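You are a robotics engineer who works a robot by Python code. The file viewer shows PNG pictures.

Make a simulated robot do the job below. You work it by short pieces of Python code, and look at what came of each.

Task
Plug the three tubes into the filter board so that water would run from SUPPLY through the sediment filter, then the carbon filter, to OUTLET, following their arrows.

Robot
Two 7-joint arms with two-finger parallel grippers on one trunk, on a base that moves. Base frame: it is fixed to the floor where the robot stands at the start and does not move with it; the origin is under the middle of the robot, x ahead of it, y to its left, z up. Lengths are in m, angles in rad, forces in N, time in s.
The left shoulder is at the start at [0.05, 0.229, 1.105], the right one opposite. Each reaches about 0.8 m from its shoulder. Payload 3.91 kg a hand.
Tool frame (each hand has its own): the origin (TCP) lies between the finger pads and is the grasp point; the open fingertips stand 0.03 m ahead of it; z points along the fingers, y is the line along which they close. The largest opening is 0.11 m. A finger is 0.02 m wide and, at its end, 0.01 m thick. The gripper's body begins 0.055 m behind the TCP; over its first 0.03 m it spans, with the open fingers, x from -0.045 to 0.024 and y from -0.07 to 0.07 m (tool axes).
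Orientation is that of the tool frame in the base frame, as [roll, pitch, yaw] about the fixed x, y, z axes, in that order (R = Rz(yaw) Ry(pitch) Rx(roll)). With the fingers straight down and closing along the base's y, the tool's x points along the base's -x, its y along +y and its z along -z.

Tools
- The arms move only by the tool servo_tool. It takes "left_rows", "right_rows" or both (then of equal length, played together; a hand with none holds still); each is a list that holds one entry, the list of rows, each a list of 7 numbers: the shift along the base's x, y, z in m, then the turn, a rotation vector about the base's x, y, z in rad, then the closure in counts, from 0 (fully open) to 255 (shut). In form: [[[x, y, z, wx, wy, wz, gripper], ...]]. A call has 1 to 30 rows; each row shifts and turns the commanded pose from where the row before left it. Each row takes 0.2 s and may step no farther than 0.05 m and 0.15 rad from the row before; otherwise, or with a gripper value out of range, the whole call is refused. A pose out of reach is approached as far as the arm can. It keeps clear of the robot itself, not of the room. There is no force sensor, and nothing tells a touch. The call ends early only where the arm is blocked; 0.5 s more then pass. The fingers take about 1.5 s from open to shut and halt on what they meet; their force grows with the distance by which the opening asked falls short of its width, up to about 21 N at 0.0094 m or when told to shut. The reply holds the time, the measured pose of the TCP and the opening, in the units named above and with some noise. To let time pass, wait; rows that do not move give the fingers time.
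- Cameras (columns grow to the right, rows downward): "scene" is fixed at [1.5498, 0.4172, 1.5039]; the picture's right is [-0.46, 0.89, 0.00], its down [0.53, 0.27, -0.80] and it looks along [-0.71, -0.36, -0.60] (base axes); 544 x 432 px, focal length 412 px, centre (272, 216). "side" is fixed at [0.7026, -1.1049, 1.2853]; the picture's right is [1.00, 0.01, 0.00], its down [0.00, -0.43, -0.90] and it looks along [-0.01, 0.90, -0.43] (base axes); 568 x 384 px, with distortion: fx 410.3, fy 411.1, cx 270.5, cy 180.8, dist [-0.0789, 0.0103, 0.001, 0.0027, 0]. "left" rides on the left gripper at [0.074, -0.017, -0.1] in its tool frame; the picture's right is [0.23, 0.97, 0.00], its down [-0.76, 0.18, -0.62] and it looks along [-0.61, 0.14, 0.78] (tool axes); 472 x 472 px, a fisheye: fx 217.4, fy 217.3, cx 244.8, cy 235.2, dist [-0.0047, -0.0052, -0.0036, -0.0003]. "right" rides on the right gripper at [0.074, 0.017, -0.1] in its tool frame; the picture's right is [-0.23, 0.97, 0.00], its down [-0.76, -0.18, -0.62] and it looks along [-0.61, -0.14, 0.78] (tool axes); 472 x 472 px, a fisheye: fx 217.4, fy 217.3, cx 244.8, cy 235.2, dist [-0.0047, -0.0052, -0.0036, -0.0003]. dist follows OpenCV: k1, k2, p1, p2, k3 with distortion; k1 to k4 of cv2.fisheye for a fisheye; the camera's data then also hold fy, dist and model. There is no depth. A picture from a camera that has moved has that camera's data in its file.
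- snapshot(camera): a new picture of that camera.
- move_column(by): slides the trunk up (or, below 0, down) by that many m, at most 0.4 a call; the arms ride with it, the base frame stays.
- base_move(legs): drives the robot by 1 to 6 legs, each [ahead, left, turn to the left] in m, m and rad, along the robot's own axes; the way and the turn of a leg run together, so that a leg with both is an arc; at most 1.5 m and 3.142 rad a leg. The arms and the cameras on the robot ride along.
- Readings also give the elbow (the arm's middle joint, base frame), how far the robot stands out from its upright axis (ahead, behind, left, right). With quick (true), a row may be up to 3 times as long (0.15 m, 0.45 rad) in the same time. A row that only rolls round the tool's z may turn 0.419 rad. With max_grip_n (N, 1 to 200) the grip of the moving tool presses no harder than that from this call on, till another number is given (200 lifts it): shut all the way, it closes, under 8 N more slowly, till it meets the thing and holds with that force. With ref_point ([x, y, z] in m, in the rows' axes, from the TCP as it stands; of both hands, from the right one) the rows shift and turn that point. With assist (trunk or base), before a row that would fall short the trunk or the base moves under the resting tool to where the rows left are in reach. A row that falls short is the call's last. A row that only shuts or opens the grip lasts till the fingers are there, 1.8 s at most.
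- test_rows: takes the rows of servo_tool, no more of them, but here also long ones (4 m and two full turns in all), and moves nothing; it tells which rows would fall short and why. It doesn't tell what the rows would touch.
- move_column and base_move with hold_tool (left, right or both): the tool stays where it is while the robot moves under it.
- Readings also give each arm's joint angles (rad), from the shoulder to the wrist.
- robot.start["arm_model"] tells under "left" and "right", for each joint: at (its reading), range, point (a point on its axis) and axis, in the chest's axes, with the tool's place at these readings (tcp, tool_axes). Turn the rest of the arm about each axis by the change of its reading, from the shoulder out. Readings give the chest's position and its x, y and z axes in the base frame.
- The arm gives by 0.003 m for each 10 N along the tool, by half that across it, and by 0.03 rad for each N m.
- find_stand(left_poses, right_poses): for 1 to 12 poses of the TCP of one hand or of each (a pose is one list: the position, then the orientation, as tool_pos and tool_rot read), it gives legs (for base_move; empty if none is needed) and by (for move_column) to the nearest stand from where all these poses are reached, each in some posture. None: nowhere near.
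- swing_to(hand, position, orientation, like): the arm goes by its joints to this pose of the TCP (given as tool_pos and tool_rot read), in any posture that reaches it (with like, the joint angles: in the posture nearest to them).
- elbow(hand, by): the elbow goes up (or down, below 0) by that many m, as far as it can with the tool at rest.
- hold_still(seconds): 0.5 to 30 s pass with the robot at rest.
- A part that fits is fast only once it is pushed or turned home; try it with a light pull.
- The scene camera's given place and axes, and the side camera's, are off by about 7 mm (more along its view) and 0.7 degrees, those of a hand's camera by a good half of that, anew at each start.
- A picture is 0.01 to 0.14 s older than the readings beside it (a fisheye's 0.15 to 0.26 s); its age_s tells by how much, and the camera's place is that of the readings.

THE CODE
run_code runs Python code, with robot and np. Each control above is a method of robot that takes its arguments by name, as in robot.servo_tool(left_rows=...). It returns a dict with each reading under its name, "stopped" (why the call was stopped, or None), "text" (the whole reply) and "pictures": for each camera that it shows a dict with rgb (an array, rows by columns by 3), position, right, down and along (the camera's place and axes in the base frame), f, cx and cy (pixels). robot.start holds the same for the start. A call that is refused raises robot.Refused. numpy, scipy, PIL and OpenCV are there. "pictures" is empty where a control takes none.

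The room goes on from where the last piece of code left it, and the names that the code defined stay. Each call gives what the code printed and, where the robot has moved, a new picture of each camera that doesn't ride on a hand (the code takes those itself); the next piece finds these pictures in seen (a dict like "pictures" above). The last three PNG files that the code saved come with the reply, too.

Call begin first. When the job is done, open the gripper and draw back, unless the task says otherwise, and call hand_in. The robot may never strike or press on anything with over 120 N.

Request:
begin()

```text
The code runs in /workdir/runs/start0.
time: 0.0
left_tool_pos: [0.3098, 0.1671, 1.0926]
left_tool_rot: [-3.14, -0.001, -3.14]
left_opening: 0.1101
left_joint angles: [1.803, 0.812, -1.155, 2.168, -1.082, 1.941, -1.656]
left_elbow: [0.2687, 0.4403, 1.1639]
right_tool_pos: [0.3779, -0.1746, 1.1438]
right_tool_rot: [3.141, 0.0, -3.14]
right_opening: 0.1101
right_joint angles: [1.939, 0.731, -1.264, 1.829, -1.126, 2.011, -1.899]
right_elbow: [0.274, -0.4213, 1.1959]
trunk travel left (down, up): [-0.325, 0.178]
robot x, y, heading: [0.0004, 0.0009, 0.001]
stands out: [0.423, 0.295, 0.509, 0.49]
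chest position: [-0.0003, 0.0004, 1.1041]
chest axes: [[1.0, 0.0, 0.0], [0.0, 1.0, 0.0], [0.0, 0.0, 1.0]]
at 0 s; pictures: scene, side
```

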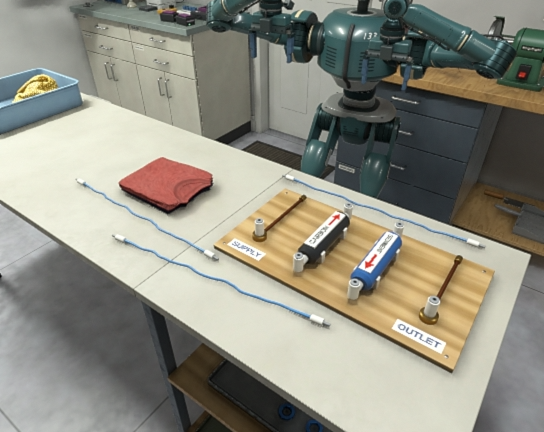

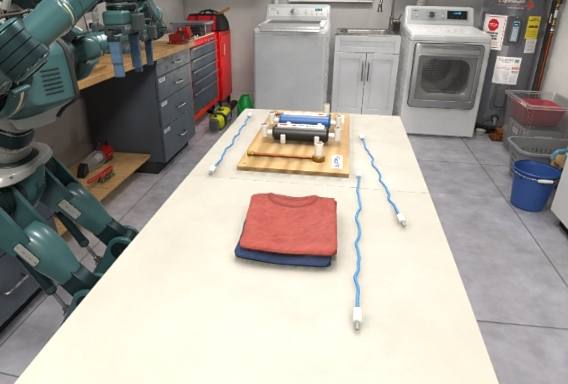

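```python
import numpy as np, cv2
from PIL import Image
print(robot.start.keys())
print(robot.start['arm_model'])
P=robot.start['pictures']
for k,v in P.items(): print(k,{a:b for a,b in v.items() if a!='rgb'})
def save(rgb,name,s=1,crop=None):
    im=rgb if crop is None else rgb[crop[1]:crop[3],crop[0]:crop[2]]
    im=cv2.resize(np.ascontiguousarray(im),None,fx=s,fy=s,interpolation=cv2.INTER_CUBIC)
    Image.fromarray(im).save(name)
save(P['scene']['rgb'],'a.png',3.5,(200,160,510,390))
l=robot.snapshot(camera='left'); r=robot.snapshot(camera='right')
print({a:b for a,b in l['pictures']['left'].items() if a!='rgb'})
print(l.keys())
save(l['pictures']['left']['rgb'],'l.png',2);save(r['pictures']['right']['rgb'],'r.png',2)
```

```text
dict_keys(['stopped', 'text', 'time', 'left_tool_pos', 'left_tool_rot', 'left_opening', 'left_joint angles', 'left_elbow', 'right_tool_pos', 'right_tool_rot', 'right_opening', 'right_joint angles', 'right_elbow', 'trunk travel left (down, up)', 'robot x, y, heading', 'stands out', 'chest position', 'chest axes', 'pictures', 'arm_model'])
{'left': {'at': [1.8024, 0.81193, -1.15506, 2.16822, -1.08263, 1.94046, -1.65649], 'range': [[-1.15192, 2.96706], [-0.40143, 2.56563], [-2.56563, 2.56563], [0.03491, 2.51327], [-2.86234, 2.86234], [-2.00713, 2.00713], [-3.00197, 3.00197]], 'point': [[0.05, 0.1646, 0.0], [0.05, 0.229, 0.0], [0.1123, 0.2965, 0.0147], [0.2687, 0.4414, 0.0599], [0.2937, 0.3571, 0.1034], [0.3102, 0.1677, 0.1773], [0.3102, 0.1677, 0.1223]], 'axis': [[0.0, -1.0, 0.0], [-0.2296, 0.0, 0.9733], [-0.6697, -0.7257, -0.158], [0.4953, -0.2779, -0.8231], [-0.0808, 0.9286, -0.3622], [0.9962, 0.0868, 0.0003], [-0.0003, 0.0009, 1.0]], 'slides': [False, False, False, False, False, False, False], 'tcp': [0.3103, 0.1675, -0.0127], 'tool_axes': [[-1.0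, -0.0013, -0.0003], [-0.0013, 1.0, -0.0009], [0.0003, -0.0009, -1.0]]}, 'right': {'at': [1.93819, 0.73199, -1.26309, 1.8298, -1.12626, 2.00992, -1.89909], 'range': [[-1.15192, 2.96706], [-0.40143, 2.56563], [-2.56563, 2.56563], [0.03491, 2.51327], [-2.86234, 2.86234], [-2.00713, 2.00713], [-3.00197, 3.00197]], 'point': [[0.05, -0.1646, 0.0], [0.05, -0.229, 0.0], [0.1146, -0.2912, 0.0249], [0.2749, -0.422, 0.0931], [0.3188, -0.3491, 0.1417], [0.3783, -0.1744, 0.2286], [0.3783, -0.1743, 0.1736]], 'axis': [[0.0, -1.0, 0.0], [0.3592, 0.0, -0.9332], [0.6942, -0.6683, 0.2672], [-0.5313, -0.2253, 0.8167], [0.2916, 0.8564, 0.426], [-0.9466, 0.3224, -0.0002], [0.0005, 0.0007, -1.0]], 'slides': [False, False, False, False, False, False, False], 'tcp': [0.3784, -0.1742, 0.0386], 'tool_axes': [[-1.0, 0.0, -0.0005], [0.0, 1.0, 0.0007], [0.0005, 0.0007, -1.0]]}}
scene {'position': array([1.5498, 0.4172, 1.5039]), 'right': array([-0.4554,  0.8903,  0.    ]), 'down': array([ 0.5349,  0.2737, -0.7993]), 'along': array([-0.7116, -0.364 , -0.6009]), 'f': 412.1, 'cx': 272.0, 'cy': 216.0, 'age_s': 0.09}
right {'position': array([ 0.3056, -0.1579,  1.2425]), 'right': array([ 2.267e-01,  9.739e-01, -6.000e-04]), 'down': array([ 0.7612, -0.1768,  0.6239]), 'along': array([ 0.6076, -0.1419, -0.7815]), 'f': 217.4, 'cx': 244.8, 'cy': 235.2, 'fy': 217.3, 'dist': array([-0.0047, -0.0052, -0.0036, -0.0003]), 'model': 'fisheye', 'age_s': 0.222}
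left {'position': array([0.2381, 0.1495, 1.1935]), 'right': array([-2.296e-01,  9.732e-01,  5.000e-04]), 'down': array([0.7613, 0.1793, 0.6231]), 'along': array([ 0.6064,  0.1434, -0.7821]), 'f': 217.4, 'cx': 244.8, 'cy': 235.2, 'fy': 217.3, 'dist': array([-0.0047, -0.0052, -0.0036, -0.0003]), 'model': 'fisheye', 'age_s': 0.218}
side {'position': array([ 0.7026, -1.1049,  1.2853]), 'right': array([1.    , 0.0089, 0.    ]), 'down': array([ 0.0038, -0.4276, -0.904 ]), 'along': array([-0.0081,  0.9039, -0.4276]), 'f': 410.3, 'cx': 270.5, 'cy': 180.8, 'fy': 411.1, 'dist': array([-0.0789,  0.0103,  0.001 ,  0.0027,  0.    ]), 'model': 'radial', 'age_s': 0.089}
{'position': array([0.2381, 0.1495, 1.1935]), 'right': array([-2.296e-01,  9.732e-01,  5.000e-04]), 'down': array([0.7613, 0.1793, 0.6231]), 'along': array([ 0.6064,  0.1434, -0.7821]), 'f': 217.4, 'cx': 244.8, 'cy': 235.2, 'fy': 217.3, 'dist': array([-0.0047, -0.0052, -0.0036, -0.0003]), 'model': 'fisheye', 'age_s': 0.218}
dict_keys(['stopped', 'text', 'taken', 'pictures'])
at 0 s; pictures: a.png, l.png, r.png
```

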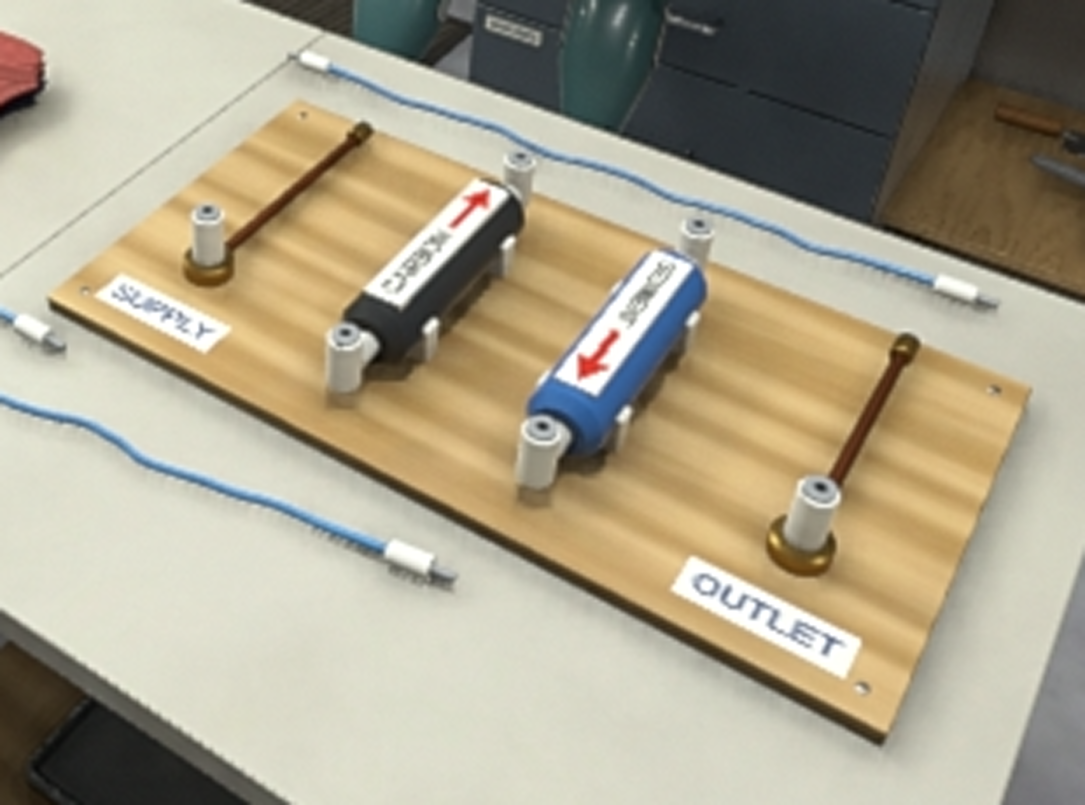

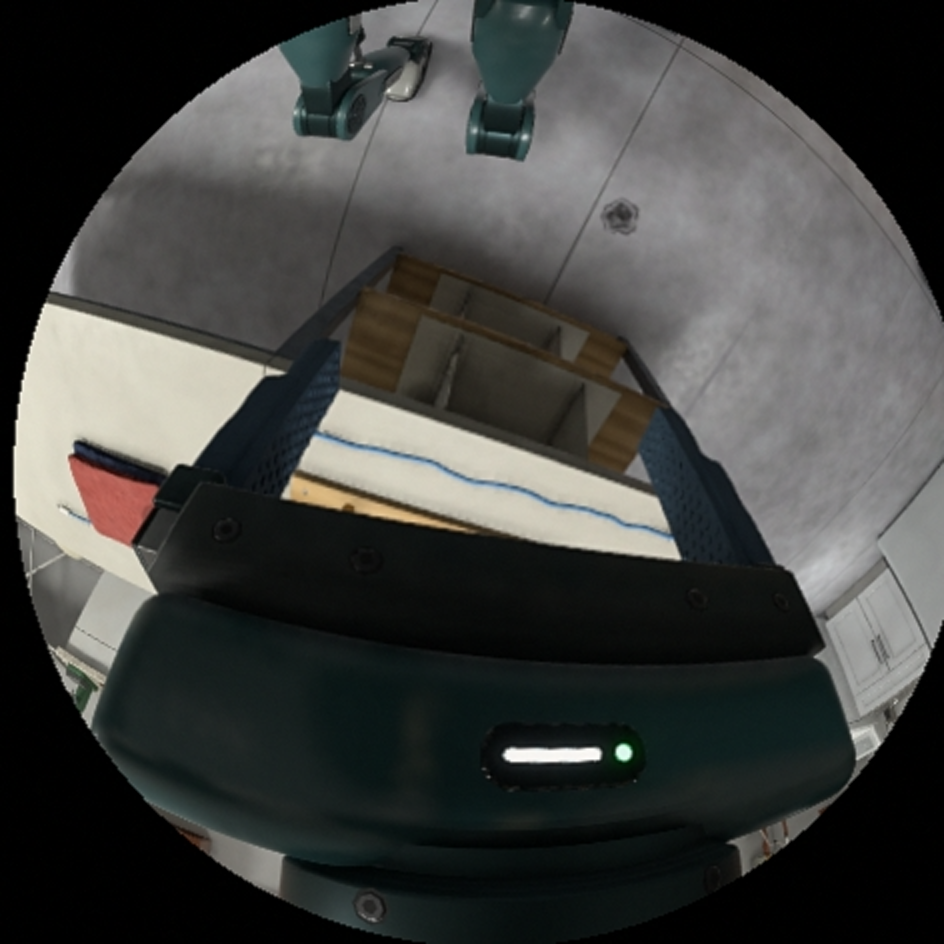

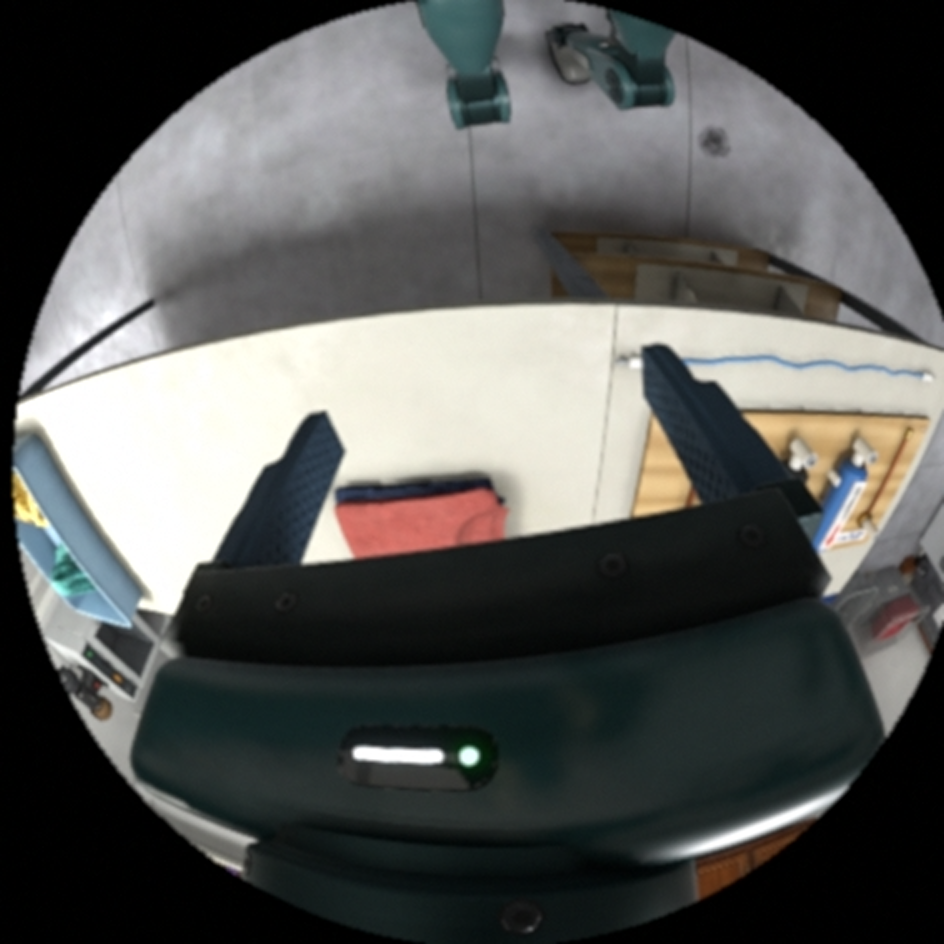

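```python
from scipy.spatial.transform import Rotation as Rot
def cam_R(c):
    R=np.array([c['right'],c['down'],c['along']],float).T
    U,_,V=np.linalg.svd(R); return U@V
def KD(c):
    return np.array([[c['f'],0,c['cx']],[0,c.get('fy',c['f']),c['cy']],[0,0,1.]]), np.array(c.get('dist',[0,0,0,0,0]),float)
def ray(c,uv):
    K,D=KD(c); u=np.array(uv,float)
    if c.get('model')=='fisheye':
        x=(u[0]-K[0,2])/K[0,0]; y=(u[1]-K[1,2])/K[1,1]; td=np.hypot(x,y); t=td
        for _ in range(20): t=td/(1+D[0]*t**2+D[1]*t**4+D[2]*t**6+D[3]*t**8)
        d=np.array([np.sin(t)*x/max(td,1e-9),np.sin(t)*y/max(td,1e-9),np.cos(t)])
    else:
        p=cv2.undistortPoints(u.reshape(1,1,2),K,D).ravel(); d=np.array([p[0],p[1],1.]); d/=np.linalg.norm(d)
    return np.array(c['position'],float),cam_R(c)@d
def proj(c,X):
    K,D=KD(c); X=np.array(X,float).reshape(-1,3); p=(X-c['position'])@cam_R(c)
    if c.get('model')=='fisheye':
        r=np.hypot(p[:,0],p[:,1]); t=np.arctan2(r,p[:,2]); td=t*(1+D[0]*t**2+D[1]*t**4+D[2]*t**6+D[3]*t**8)
        o=np.stack([K[0,0]*td*p[:,0]/np.maximum(r,1e-12)+K[0,2],K[1,1]*td*p[:,1]/np.maximum(r,1e-12)+K[1,2]],1)
    else:
        o=cv2.projectPoints(p,np.zeros(3),np.zeros(3),K,D)[0].reshape(-1,2)
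    return o[0] if len(o)==1 else o
def tri(obs):
    A=np.zeros((3,3));b=np.zeros(3)
    rs=[ray(c,uv) for c,uv in obs]
    for o,d in rs:
        M=np.eye(3)-np.outer(d,d);A+=M;b+=M@o
    X=np.linalg.solve(A,b)
    return X,[float(np.round(np.linalg.norm(np.cross(X-o,d)),4)) for o,d in rs]
def onz(c,uv,z):
    o,d=ray(c,uv); return o+d*(z-o[2])/d[2]
np.set_printoptions(precision=4,suppress=True,linewidth=160)
S0=P['scene'];D0=P['side']
save(D0['rgb'],'a.png',4.5,(195,95,425,240))
save(D0['rgb'],'b.png',4,(300,160,440,345))
save(S0['rgb'],'c.png',4,(60,165,345,335))
```

```text
at 0 s; pictures: a.png, b.png, c.png
```

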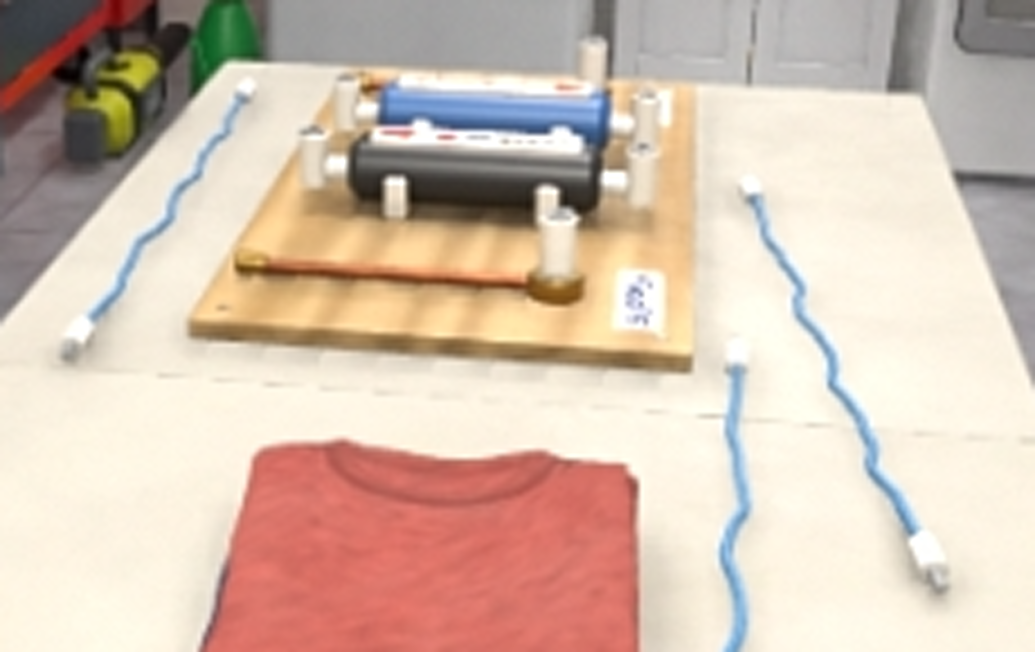

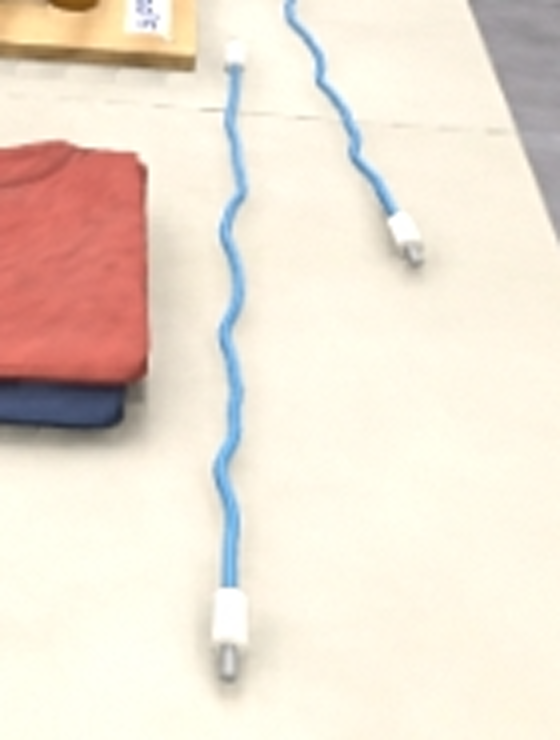

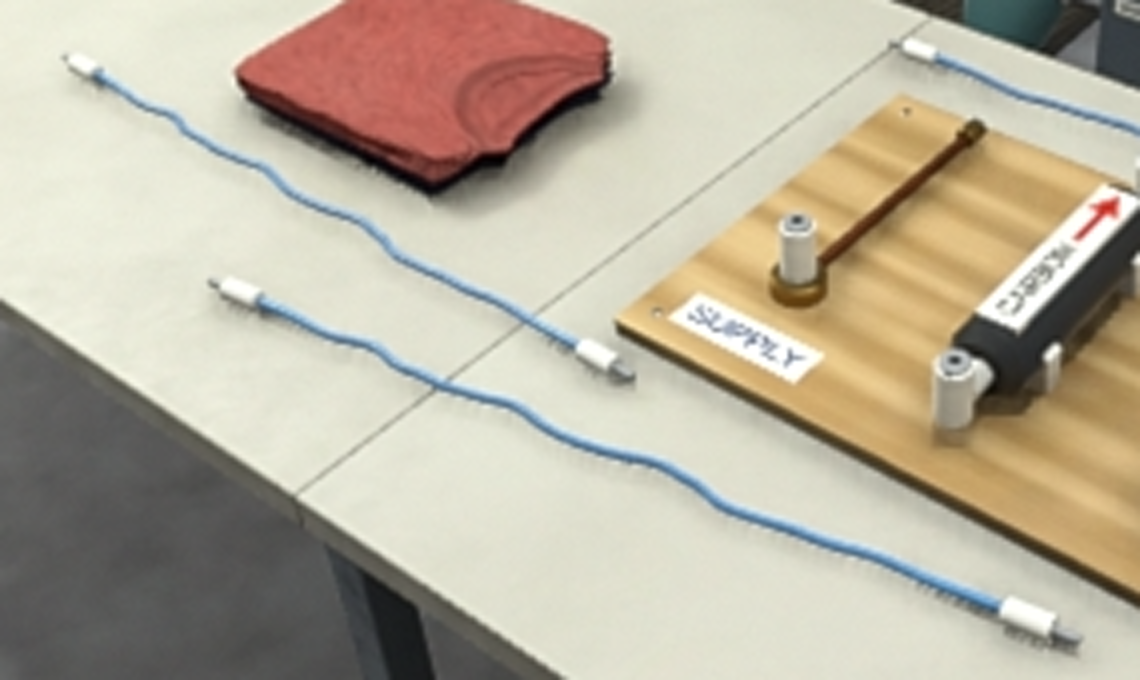

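```python
def cv(p,s,o): return ((p[0]+.5)/s-.5+o[0],(p[1]+.5)/s-.5+o[1])
sa=lambda p:cv(p,3.5,(200,160)); sc=lambda p:cv(p,4,(60,165)); da=lambda p:cv(p,4.5,(195,95)); db=lambda p:cv(p,4,(300,160))
pts={'supply':(sa((207,211)),da((561,215))),'c_in':(sa((345,333)),da((643,149))),'c_out':(sa((519,158)),da((313,130))),
's_in':(sa((697,226)),da((347,79))),'s_out':(sa((542,427)),da((647,93))),'outlet':(sa((819,488)),da((594,41))),
'A1':(sc((919,50)),da((79,331))),'A2':(sa((956,290)),da((246,90))),
'B1':(sc((83,65)),db((230,615))),'B2':(sc((597,355)),da((737,353))),
'C1':(sc((240,292)),da((927,548))),'C2':(sc((1027,617)),da((750,187))),
'corner':(sc((617,322)),da((692,355))),'corner2':(sc((902,95)),da((190,320)))}
W={}
for k,(a,b) in pts.items():
    W[k],e=tri([(S0,a),(D0,b)]);print(k,W[k],e)
```

```text
supply [0.835  0.0156 0.8774] [0.0017, 0.0017]
c_in [0.9073 0.156  0.8766] [0.0016, 0.0016]
c_out [0.6712 0.1929 0.8779] [0.0018, 0.0018]
s_in [0.6946 0.3314 0.8778] [0.0009, 0.0009]
s_out [0.93   0.2951 0.8772] [0.0017, 0.0017]
outlet [0.9059 0.4507 0.8782] [0.0011, 0.0011]
A1 [ 0.5288 -0.0421  0.8196] [0.0021, 0.0021]
A2 [0.6023 0.5093 0.8173] [0.0006, 0.0006]
B1 [ 0.8409 -0.6133  0.8183] [0.0063, 0.0063]
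B2 [ 0.9402 -0.0676  0.8171] [0.0037, 0.0037]
C1 [ 0.994  -0.3063  0.8177] [0.0055, 0.0055]
C2 [1.0079 0.2463 0.8167] [0.0029, 0.0029]
corner [ 0.9107 -0.073   0.8185] [0.0029, 0.0029]
corner2 [ 0.597  -0.0248  0.8208] [0.0011, 0.0011]
at 0 s; pictures: none, as the robot has not moved
```

```python
L0=l['pictures']['left'];R0=r['pictures']['right']
zt=0.81
print('scene edges')
for p in [(531,254),(294,169),(100,97),(134,290),(0,206),(473,431),(330,431)]: print(p,onz(S0,p,zt))
print('side edges')
for p in [(245,109),(400,116),(187,176),(15,384),(430,193),(495,384)]: print(p,onz(D0,p,zt))
print('R edges')
for p in [(308,152),(200,157),(400,158),(100,173)]: print(p,onz(R0,p,zt))
# knees
print('left knee',tri([(L0,(249,78)),(R0,(320,53))]))
print('right knee',tri([(L0,(163,69)),(R0,(240,63))]))
print('shelf corner',tri([(L0,(182,143)),(R0,(276,131))]))
save(D0['rgb'],'a.png',3,(0,0,260,384))
save(S0['rgb'],'b.png',4,(200,0,544,220))
```

```text
scene edges
(531, 254) [0.5741 0.6443 0.81  ]
(294, 169) [ 0.4649 -0.0561  0.81  ]
(100, 97) [ 0.2823 -1.1101  0.81  ]
(134, 290) [ 1.1182 -0.1542  0.81  ]
(0, 206) [ 1.0438 -0.7262  0.81  ]
(473, 431) [1.1035 0.5624 0.81  ]
(330, 431) [1.2113 0.3518 0.81  ]
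side edges
(245, 109) [0.5769 0.6227 0.81  ]
(400, 116) [1.2205 0.5277 0.81  ]
(187, 176) [ 0.4602 -0.0708  0.81  ]
(15, 384) [ 0.3505 -0.7479  0.81  ]
(430, 193) [ 1.1043 -0.1694  0.81  ]
(495, 384) [ 1.0018 -0.7375  0.81  ]
R edges
(308, 152) [ 0.4562 -0.0585  0.81  ]
(200, 157) [ 0.4187 -0.2798  0.81  ]
(400, 158) [0.4943 0.1824 0.81  ]
(100, 173) [ 0.3721 -0.5372  0.81  ]
left knee (array([0.1934, 0.1542, 0.3795]), [0.0016, 0.0016])
right knee (array([ 0.1999, -0.1511,  0.3993]), [0.0004, 0.0004])
shelf corner (array([ 0.5195, -0.0665,  0.2644]), [0.0009, 0.0009])
at 0 s; pictures: a.png, b.png
```

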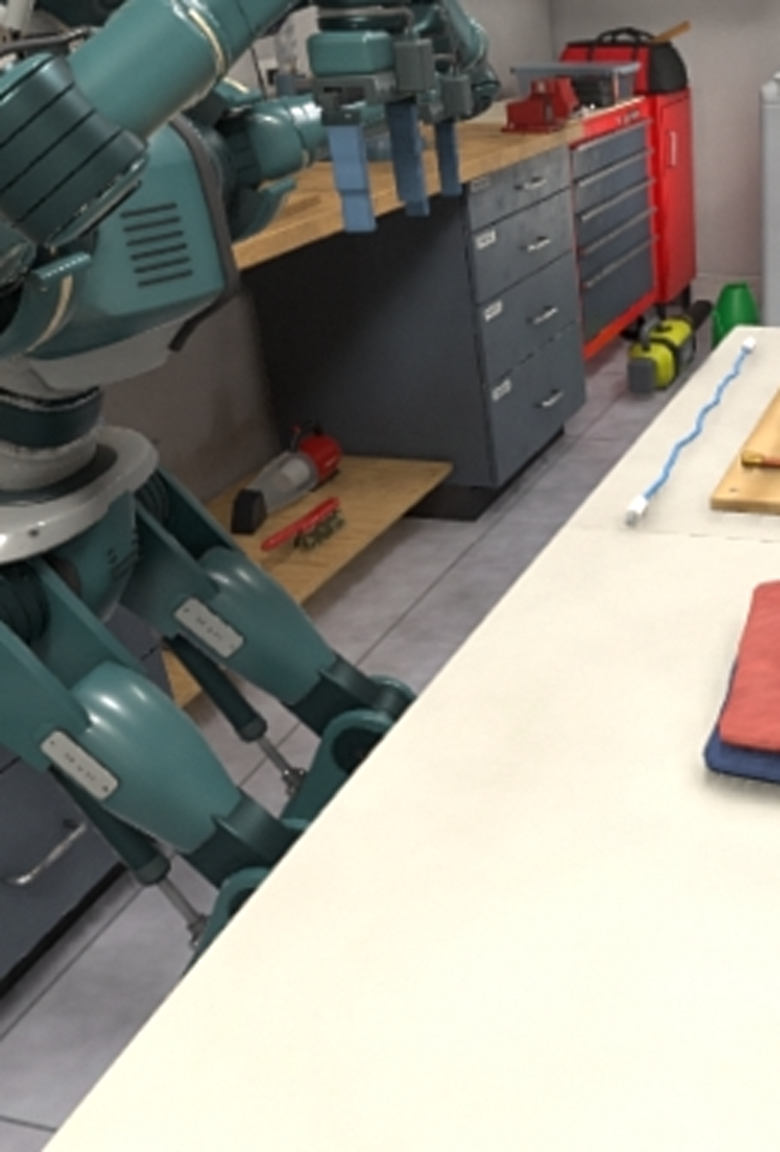

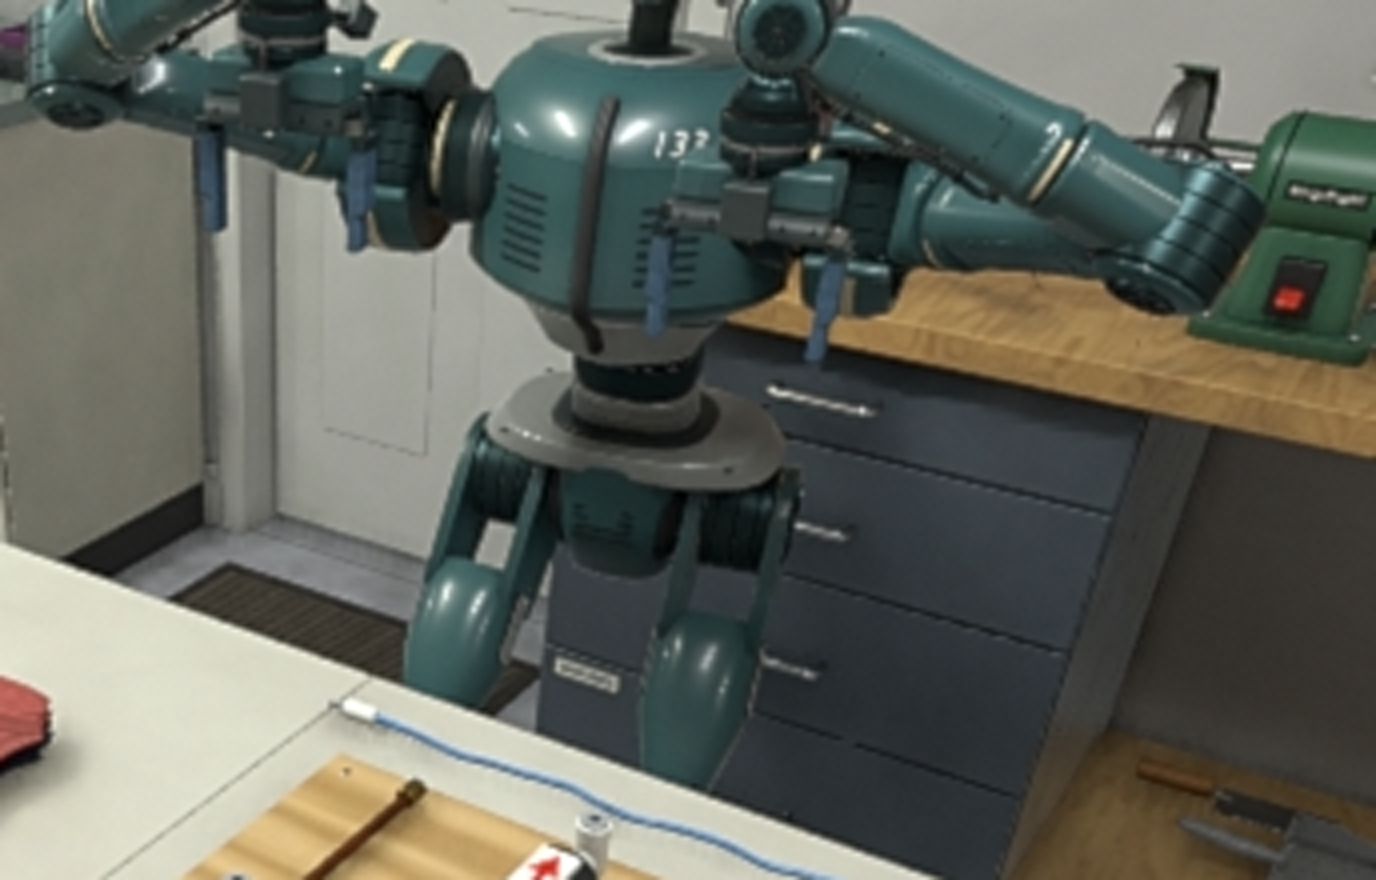

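```python
TH=-0.162
U=np.array([np.cos(TH),np.sin(TH),0]);V=np.array([-np.sin(TH),np.cos(TH),0]);Z=np.array([0,0,1.])
def T2W(u,v,z=0): return u*U+v*V+z*Z
def W2T(p): return np.array([p@U,p@V,p[2]])
ST=dict(robot.start)
def upd(r):
    for k,v in r.items():
        if k not in('pictures','text'): ST[k]=v
    if r.get('stopped'): print('STOPPED:',r['stopped'])
    return r
def pose(h): return np.array(ST[h+'_tool_pos'],float),Rot.from_euler('xyz',ST[h+'_tool_rot']).as_matrix()
def base_to(x,y,th,turn_first=True):
    bx,by,bt=ST['robot x, y, heading']
    dth=(th-bt+np.pi)%(2*np.pi)-np.pi
    a=th if turn_first else bt
    d=np.array([x-bx,y-by]); ah=d@[np.cos(a),np.sin(a)]; le=d@[-np.sin(a),np.cos(a)]
    legs=[[float(ah),float(le),0]]
    if abs(dth)>0.01: legs=[[0,0,float(dth)]]+legs if turn_first else legs+[[0,0,float(dth)]]
    r=upd(robot.base_move(legs=legs)); return r
p=T2W(0.18,0.32)
r=base_to(p[0],p[1],TH);print(r['text'])
```

```text
time: 4.2
left_tool_pos: [0.559, 0.4067, 1.0926]
left_tool_rot: [3.14, 0.0, 2.986]
left_opening: 0.1101
left_joint angles: [1.803, 0.812, -1.155, 2.168, -1.082, 1.941, -1.656]
left_elbow: [0.5587, 0.6815, 1.1651]
right_tool_pos: [0.5736, 0.0572, 1.1434]
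right_tool_rot: [3.141, 0.0, 2.987]
right_opening: 0.1101
right_joint angles: [1.939, 0.731, -1.264, 1.829, -1.126, 2.011, -1.899]
right_elbow: [0.4316, -0.1715, 1.1964]
trunk travel left (down, up): [-0.325, 0.178]
robot x, y, heading: [0.227, 0.2879, -0.155]
stands out: [0.423, 0.295, 0.509, 0.49]
chest position: [0.2261, 0.2892, 1.1059]
chest axes: [[0.9878, -0.1556, 0.0004], [0.1556, 0.9878, 0.0004], [-0.0004, -0.0003, 1.0]]
at 4 s; pictures: scene, side
```

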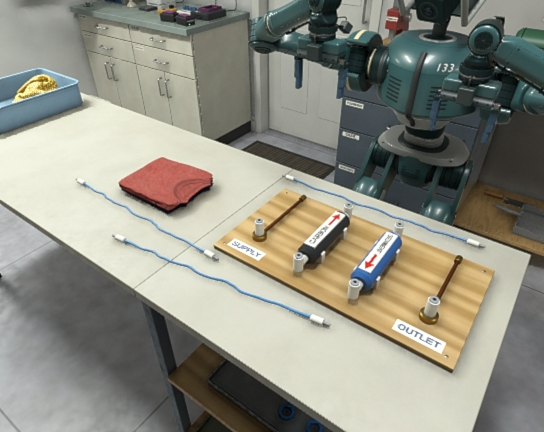

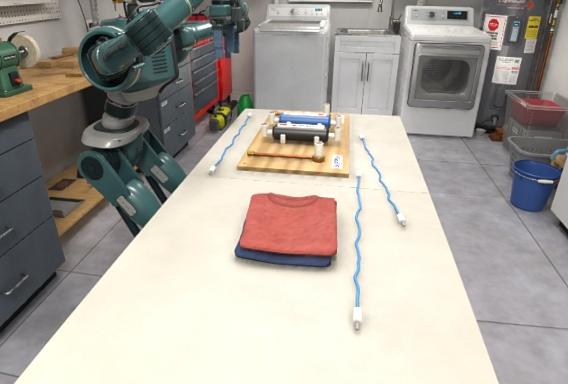

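```python
GR={'left':0,'right':0}
def Rtool(z,x):
    z=np.array(z,float);z/=np.linalg.norm(z);x=np.array(x,float);x=x-z*(x@z);x/=np.linalg.norm(x)
    return np.stack([x,np.cross(z,x),z],1)
def mkrows(paths,step=0.03,rstep=0.1,nmin=1):
    # paths: hand -> list of (p,R) waypoints
    hs=list(paths); cur={h:pose(h) for h in hs}; rows={h:[] for h in hs}
    for i in range(len(paths[hs[0]])):
        ds={}
        n=nmin
        for h in hs:
            p,R=paths[h][i]; p0,R0=cur[h]
            if R is None: R=R0
            if p is None: p=p0
            dp=np.array(p)-p0; dw=Rot.from_matrix(R@R0.T).as_rotvec(); ds[h]=(dp,dw); cur[h]=(np.array(p),R)
            n=max(n,int(np.ceil(np.linalg.norm(dp)/step)),int(np.ceil(np.linalg.norm(dw)/rstep)))
        for h in hs:
            rows[h]+=[[*map(float,ds[h][0]/n),*map(float,ds[h][1]/n),GR[h]]]*n
    return rows
def play(rows,**kw):
    n=len(next(iter(rows.values())))
    for i in range(0,n,30):
        r=upd(robot.servo_tool(**{h+'_rows':[rows[h][i:i+30]] for h in rows},**kw))
        if r.get('stopped'): print(r['text']); break
    return r
def go(step=0.03,rstep=0.1,show=True,**paths):
    paths={h:(v if isinstance(v,list) else [v]) for h,v in paths.items()}
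    r=play(mkrows(paths,step,rstep))
    if show:
        for h in paths:
            p,R=pose(h); pt,Rt=paths[h][-1]
            print(h,'T',W2T(p),'err mm',None if pt is None else np.round((p-pt)*1e3,1),'rot',None if Rt is None else np.round(Rot.from_matrix(R@Rt.T).as_rotvec(),3),'q',np.round(ST[h+'_joint angles'],2),'open',ST[h+'_opening'])
    return r
def test(**paths):
    paths={h:(v if isinstance(v,list) else [v]) for h,v in paths.items()}
    rows=mkrows(paths,0.3,0.5)
    r=robot.test_rows(**{h+'_rows':[rows[h]] for h in rows}); print(r['text']); return r
SH=[]
def snap(cam,tag=''):
    c=robot.snapshot(camera=cam)['pictures'][cam]; c=dict(c); c['cam']=cam;c['tag']=tag
    if cam in('left','right'): c['tool']=pose(cam)
    SH.append(c); c['id']=len(SH)-1
    return c
Rd=Rtool(-Z,-U)
test(left=(T2W(0.70,0.50,1.0),Rd),right=(T2W(0.70,0.2,1.0),Rd))
```

```text
every row is in reach
at 4 s; pictures: scene, side
```

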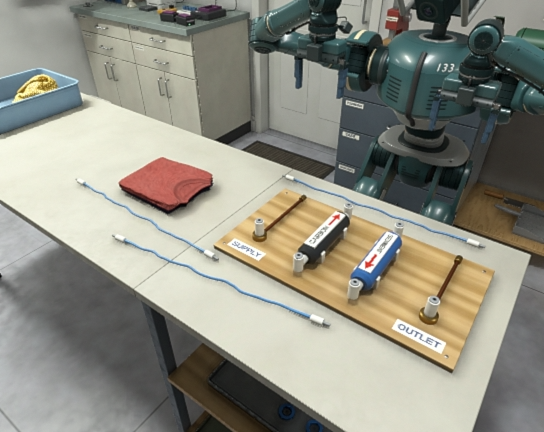

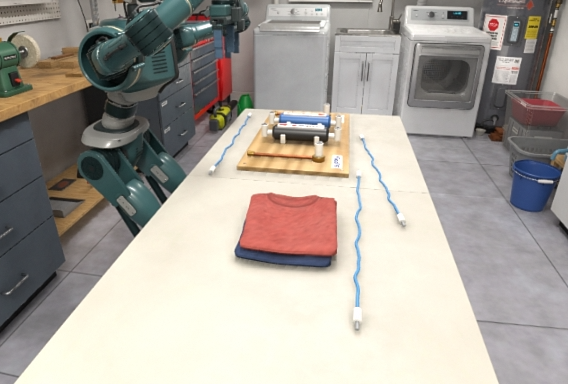

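```python
def Rpitch(b,yaw=0):
    # fingers leaning forward by b from straight down, camera on the near/under side
    Ry=Rot.from_rotvec(Z*yaw).as_matrix()
    return Ry@Rtool(-Z*np.cos(b)+U*np.sin(b),-U*np.cos(b)-Z*np.sin(b))
go(left=(T2W(0.72,0.52,1.0),Rpitch(0.45)),right=(T2W(0.72,0.22,1.0),Rpitch(0.45)))
a=snap('left');b=snap('right')
save(a['rgb'],'l.png',2.5,(0,0,472,320));save(b['rgb'],'r.png',2.5,(0,0,472,320))
```

```text
left T [0.7215 0.5178 0.9983] err mm [ 1.2 -2.5 -1.7] rot [-0.     0.001 -0.003] q [ 1.7   0.78 -1.54  1.76 -1.82  1.43 -2.15] open 0.1101
right T [0.7211 0.2203 1.0011] err mm [1.1 0.1 1.1] rot [-0.002  0.001 -0.006] q [ 1.8   0.53 -1.66  1.69 -1.79  1.4  -1.95] open 0.1101
at 6 s; pictures: scene, side, l.png, r.png
```

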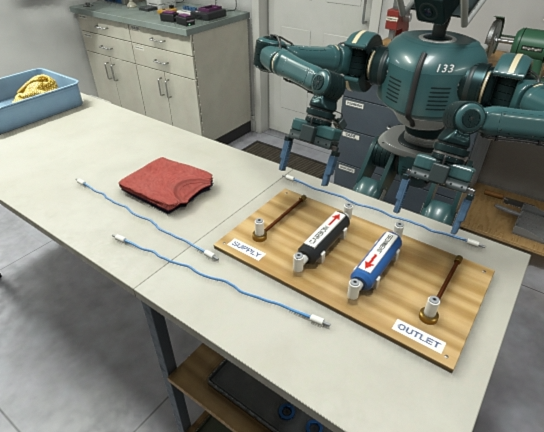

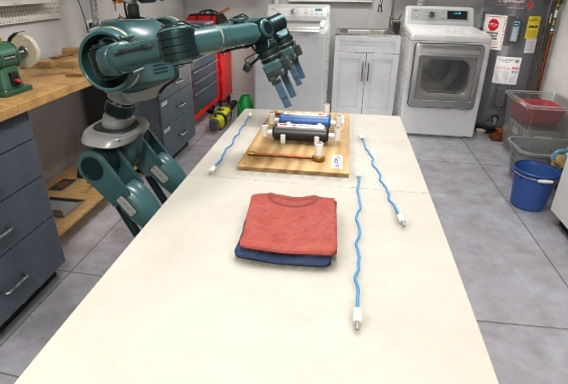

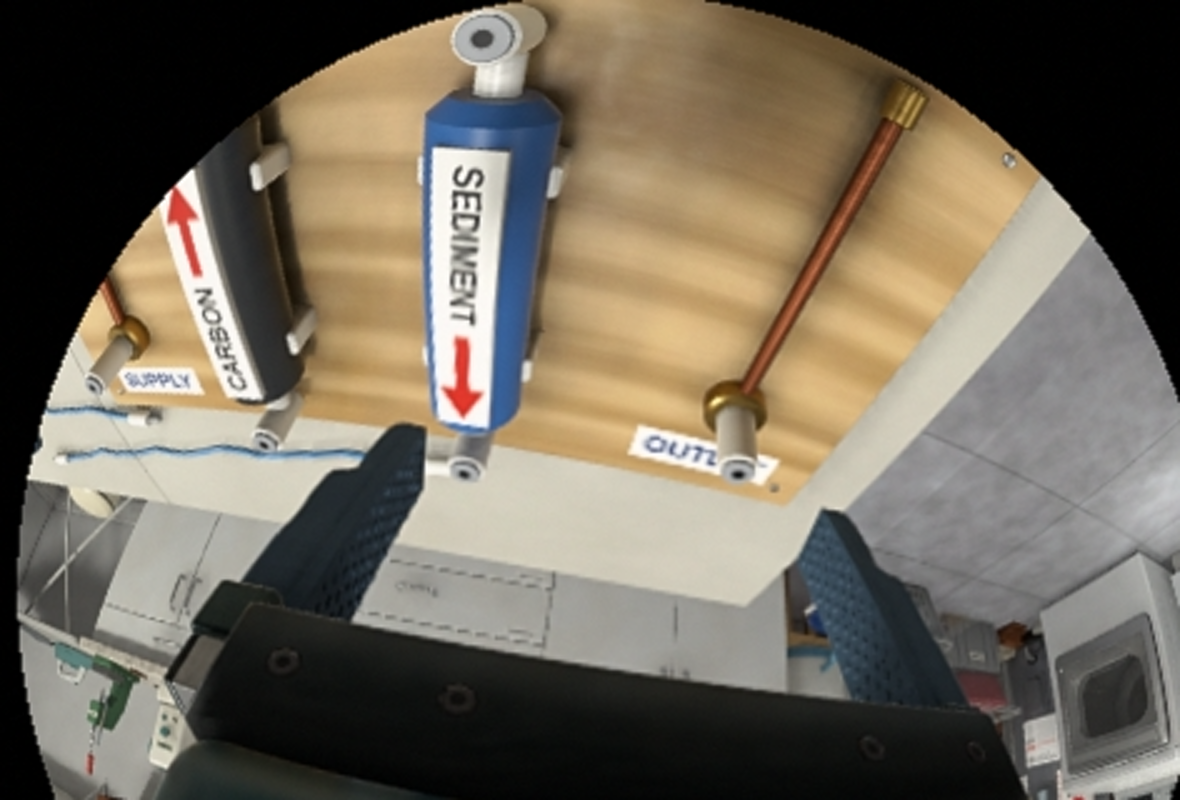

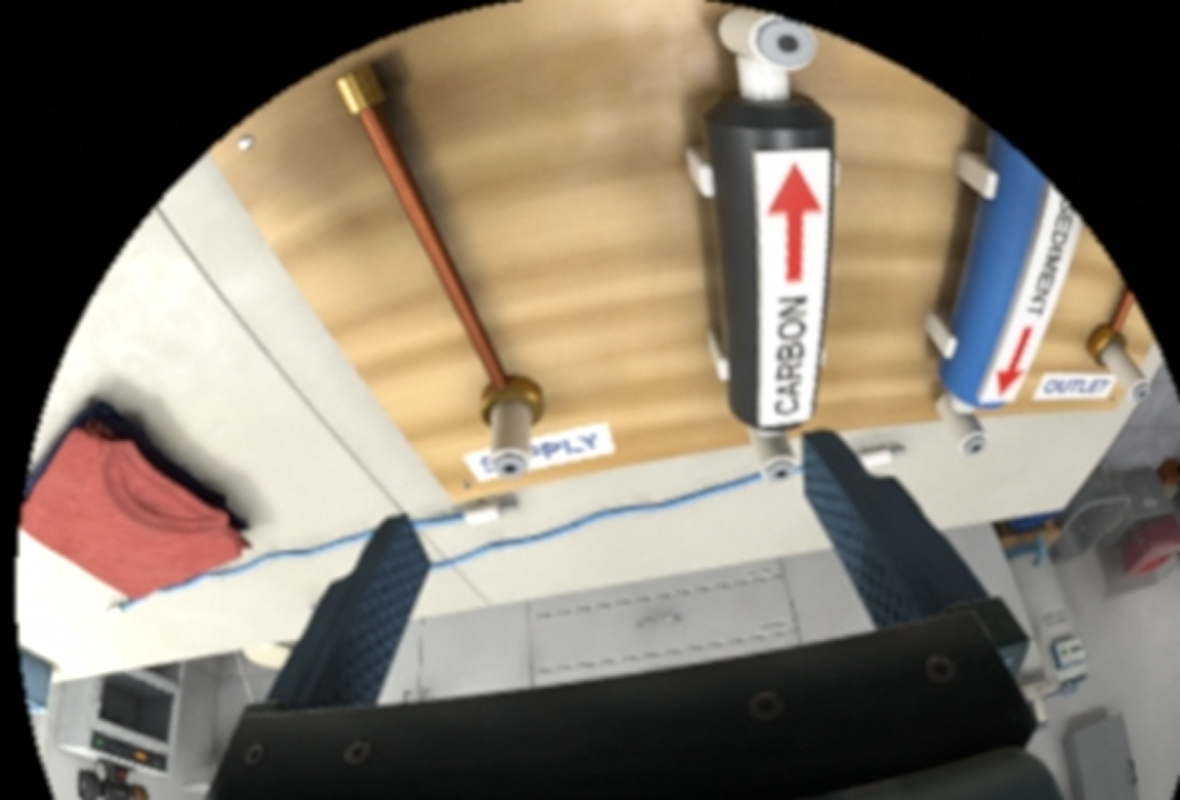

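```python
A=[]
for i in range(8):
    r=upd(robot.hold_still(seconds=0.5)); A.append(r['left_tool_pos']+r['left_tool_rot']+r['right_tool_pos']+r['right_tool_rot'])
print(np.array(A)); print(r['text'])
a=snap('left');a2=snap('left');print(a['position'],a2['position'],a['along'],a2['along'])
p,R=pose('left');print(R.T@(a['position']-p),R.T@cam_R(a))
go(left=(T2W(0.55,0.59,0.93),Rpitch(0)),right=(T2W(0.56,0.06,0.93),Rpitch(0)))
a=snap('left');b=snap('right')
save(a['rgb'],'l.png',3,(60,30,420,280));save(b['rgb'],'r.png',3,(60,30,420,280))
```

```text
[[ 0.796   0.3971  0.9988 -3.141   0.45    2.979   0.747   0.1011  1.0015 -3.141   0.449   2.975 ]
 [ 0.7959  0.3972  0.9988 -3.141   0.45    2.979   0.747   0.101   1.0015 -3.141   0.449   2.975 ]
 [ 0.7959  0.3972  0.9988 -3.141   0.45    2.979   0.747   0.101   1.0015 -3.141   0.449   2.975 ]
 [ 0.7959  0.3971  0.9988 -3.141   0.45    2.979   0.747   0.101   1.0015 -3.141   0.449   2.975 ]
 [ 0.7959  0.3971  0.9988 -3.141   0.45    2.979   0.747   0.1011  1.0014 -3.141   0.449   2.977 ]
 [ 0.7959  0.3971  0.9988 -3.141   0.45    2.979   0.747   0.1011  1.0015 -3.141   0.449   2.977 ]
 [ 0.7959  0.3971  0.9988 -3.141   0.45    2.979   0.747   0.1011  1.0015 -3.141   0.449   2.977 ]
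 [ 0.7959  0.3971  0.9988 -3.141   0.45    2.979   0.747   0.1011  1.0014 -3.141   0.449   2.975 ]]
time: 10.4
left_tool_pos: [0.7959, 0.3971, 0.9988]
left_tool_rot: [-3.141, 0.45, 2.979]
left_opening: 0.1101
left_joint angles: [1.703, 0.78, -1.538, 1.758, -1.826, 1.424, -2.155]
left_elbow: [0.5701, 0.6722, 1.1354]
right_tool_pos: [0.747, 0.1011, 1.0014]
right_tool_rot: [-3.141, 0.449, 2.975]
right_opening: 0.1101
right_joint angles: [1.798, 0.536, -1.655, 1.695, -1.789, 1.405, -1.948]
right_elbow: [0.4852, -0.1259, 1.1632]
trunk travel left (down, up): [-0.325, 0.178]
robot x, y, heading: [0.2272, 0.2881, -0.153]
stands out: [0.568, 0.295, 0.495, 0.431]
chest position: [0.2267, 0.2889, 1.1037]
chest axes: [[0.9878, -0.1556, 0.0], [0.1556, 0.9878, 0.0], [0.0, 0.0, 1.0]]
[0.6866 0.3976 1.0582] [0.6866 0.3976 1.0582] [ 0.8976 -0.0055 -0.4409] [ 0.8976 -0.0055 -0.4409]
[ 0.0714 -0.0173 -0.1004] [[ 0.2273 -0.7618 -0.6066]
 [ 0.9738  0.1789  0.1403]
 [ 0.0016 -0.6226  0.7825]]
left T [0.5487 0.5904 0.9315] err mm [-1.3  0.6  1.5] rot [-0.001 -0.002  0.002] q [ 1.6   1.16 -1.54  2.15 -1.53  1.61 -2.16] open 0.1101
right T [0.5608 0.0622 0.9305] err mm [1.2 2.  0.5] rot [ 0.002 -0.002  0.001] q [ 1.73  1.13 -1.7   2.12 -1.5   1.55 -2.15] open 0.1101
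at 12 s; pictures: scene, side, l.png, r.png
```

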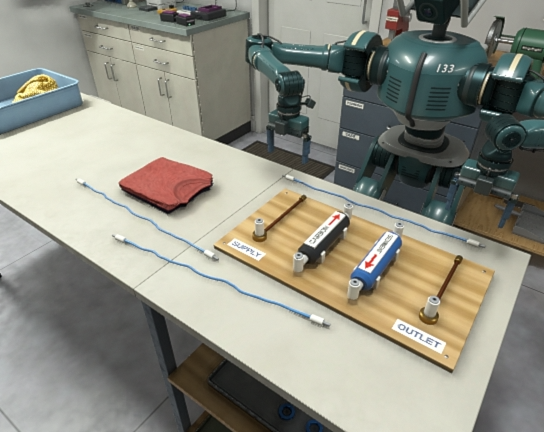

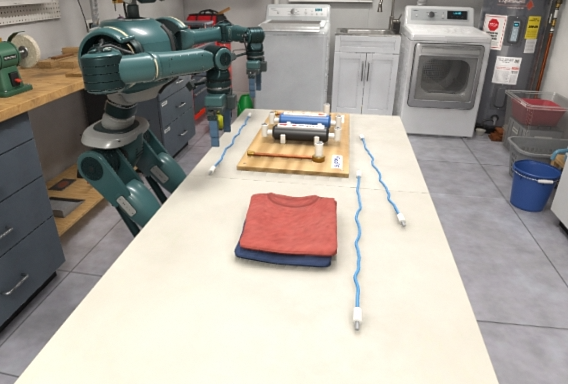

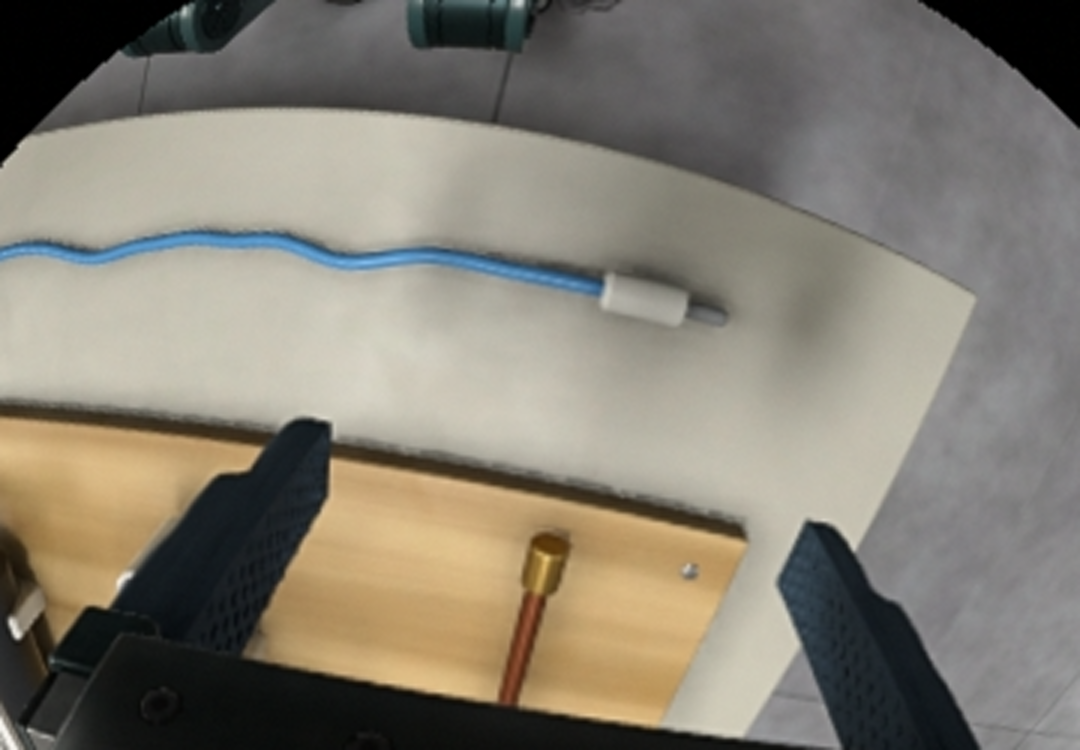

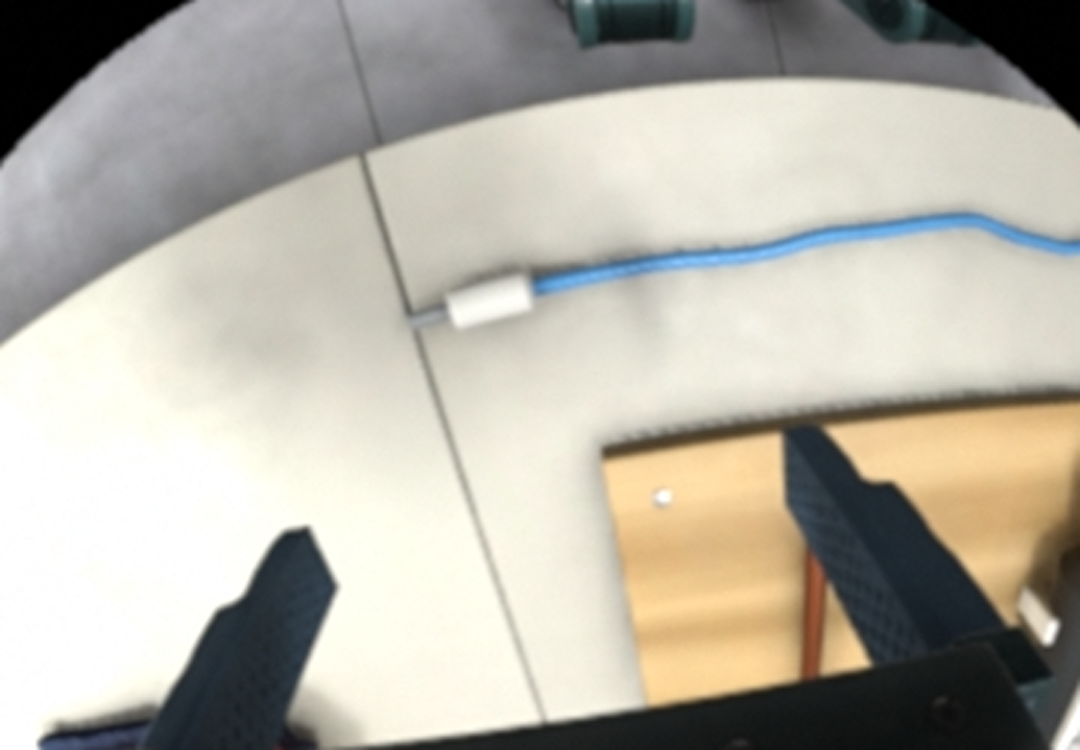

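```python
CAL=[]
def cal(lp,rp):
    go(left=lp,right=rp,show=False); upd(robot.hold_still(seconds=0.5))
    for h in('left','right'): CAL.append(snap(h,'cal'))
    print(np.round(ST['left_joint angles'],2),np.round(ST['right_joint angles'],2),ST['chest position'])
go(left=(T2W(0.55,0.59,1.0),Rpitch(0)),right=(T2W(0.56,0.06,1.0),Rpitch(0)),show=False)
cal((T2W(0.66,0.50,1.0),Rpitch(0.3)),(T2W(0.66,0.22,1.0),Rpitch(0.3)))
cal((T2W(0.68,0.46,0.96),Rpitch(0.0)),(T2W(0.68,0.22,0.96),Rpitch(0.0)))
cal((T2W(0.80,0.52,0.97),Rpitch(0.5)),(T2W(0.80,0.22,0.97),Rpitch(0.5)))
cal((T2W(0.78,0.56,1.03),Rpitch(0.3,0.6)),(T2W(0.78,0.16,1.03),Rpitch(0.3,-0.6)))
cal((T2W(0.72,0.60,1.0),Rpitch(0.0,1.2)),(T2W(0.72,0.12,1.0),Rpitch(0.0,-1.2)))
cal((T2W(0.66,0.56,0.97),Rpitch(0.0,1.57)),(T2W(0.66,0.14,0.97),Rpitch(0.0,-1.57)))
def sheet(cs,name,crop=(0,0,472,320),s=1,nc=4):
    ims=[cv2.resize(np.ascontiguousarray(c['rgb'][crop[1]:crop[3],crop[0]:crop[2]]),None,fx=s,fy=s,interpolation=cv2.INTER_CUBIC) for c in cs]
    while len(ims)%nc: ims.append(ims[0]*0)
    Image.fromarray(np.vstack([np.hstack(ims[i:i+nc]) for i in range(0,len(ims),nc)])).save(name)
sheet(CAL,'a.png')
```

```text
[ 1.71  0.79 -1.5   1.9  -1.68  1.57 -2.05] [ 1.83  0.58 -1.63  1.83 -1.63  1.51 -1.88] [0.2265, 0.2895, 1.1036]
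[ 1.64  0.54 -1.52  1.53 -1.51  1.66 -2.16] [ 1.71  0.48 -1.64  1.52 -1.44  1.58 -2.09] [0.2265, 0.2895, 1.1036]
[ 1.61  0.64 -1.55  1.44 -1.91  1.28 -2.3 ] [ 1.71  0.42 -1.7   1.37 -1.85  1.25 -2.12] [0.2265, 0.2893, 1.1071]
[ 1.74  0.56 -1.51  1.25 -1.77  1.67 -1.88] [ 1.82  0.41 -1.65  1.21 -1.66  1.62 -1.75] [0.2265, 0.2893, 1.1071]
[ 1.67  0.75 -1.46  1.34 -1.54  1.76 -1.35] [ 1.77  0.62 -1.62  1.36 -1.43  1.67 -1.19] [0.2265, 0.2893, 1.1071]
[ 1.61  0.83 -1.46  1.67 -1.52  1.71 -0.73] [ 1.74  0.73 -1.64  1.68 -1.44  1.6  -0.61] [0.2265, 0.2893, 1.1071]
at 26 s; pictures: scene, side, a.png
```

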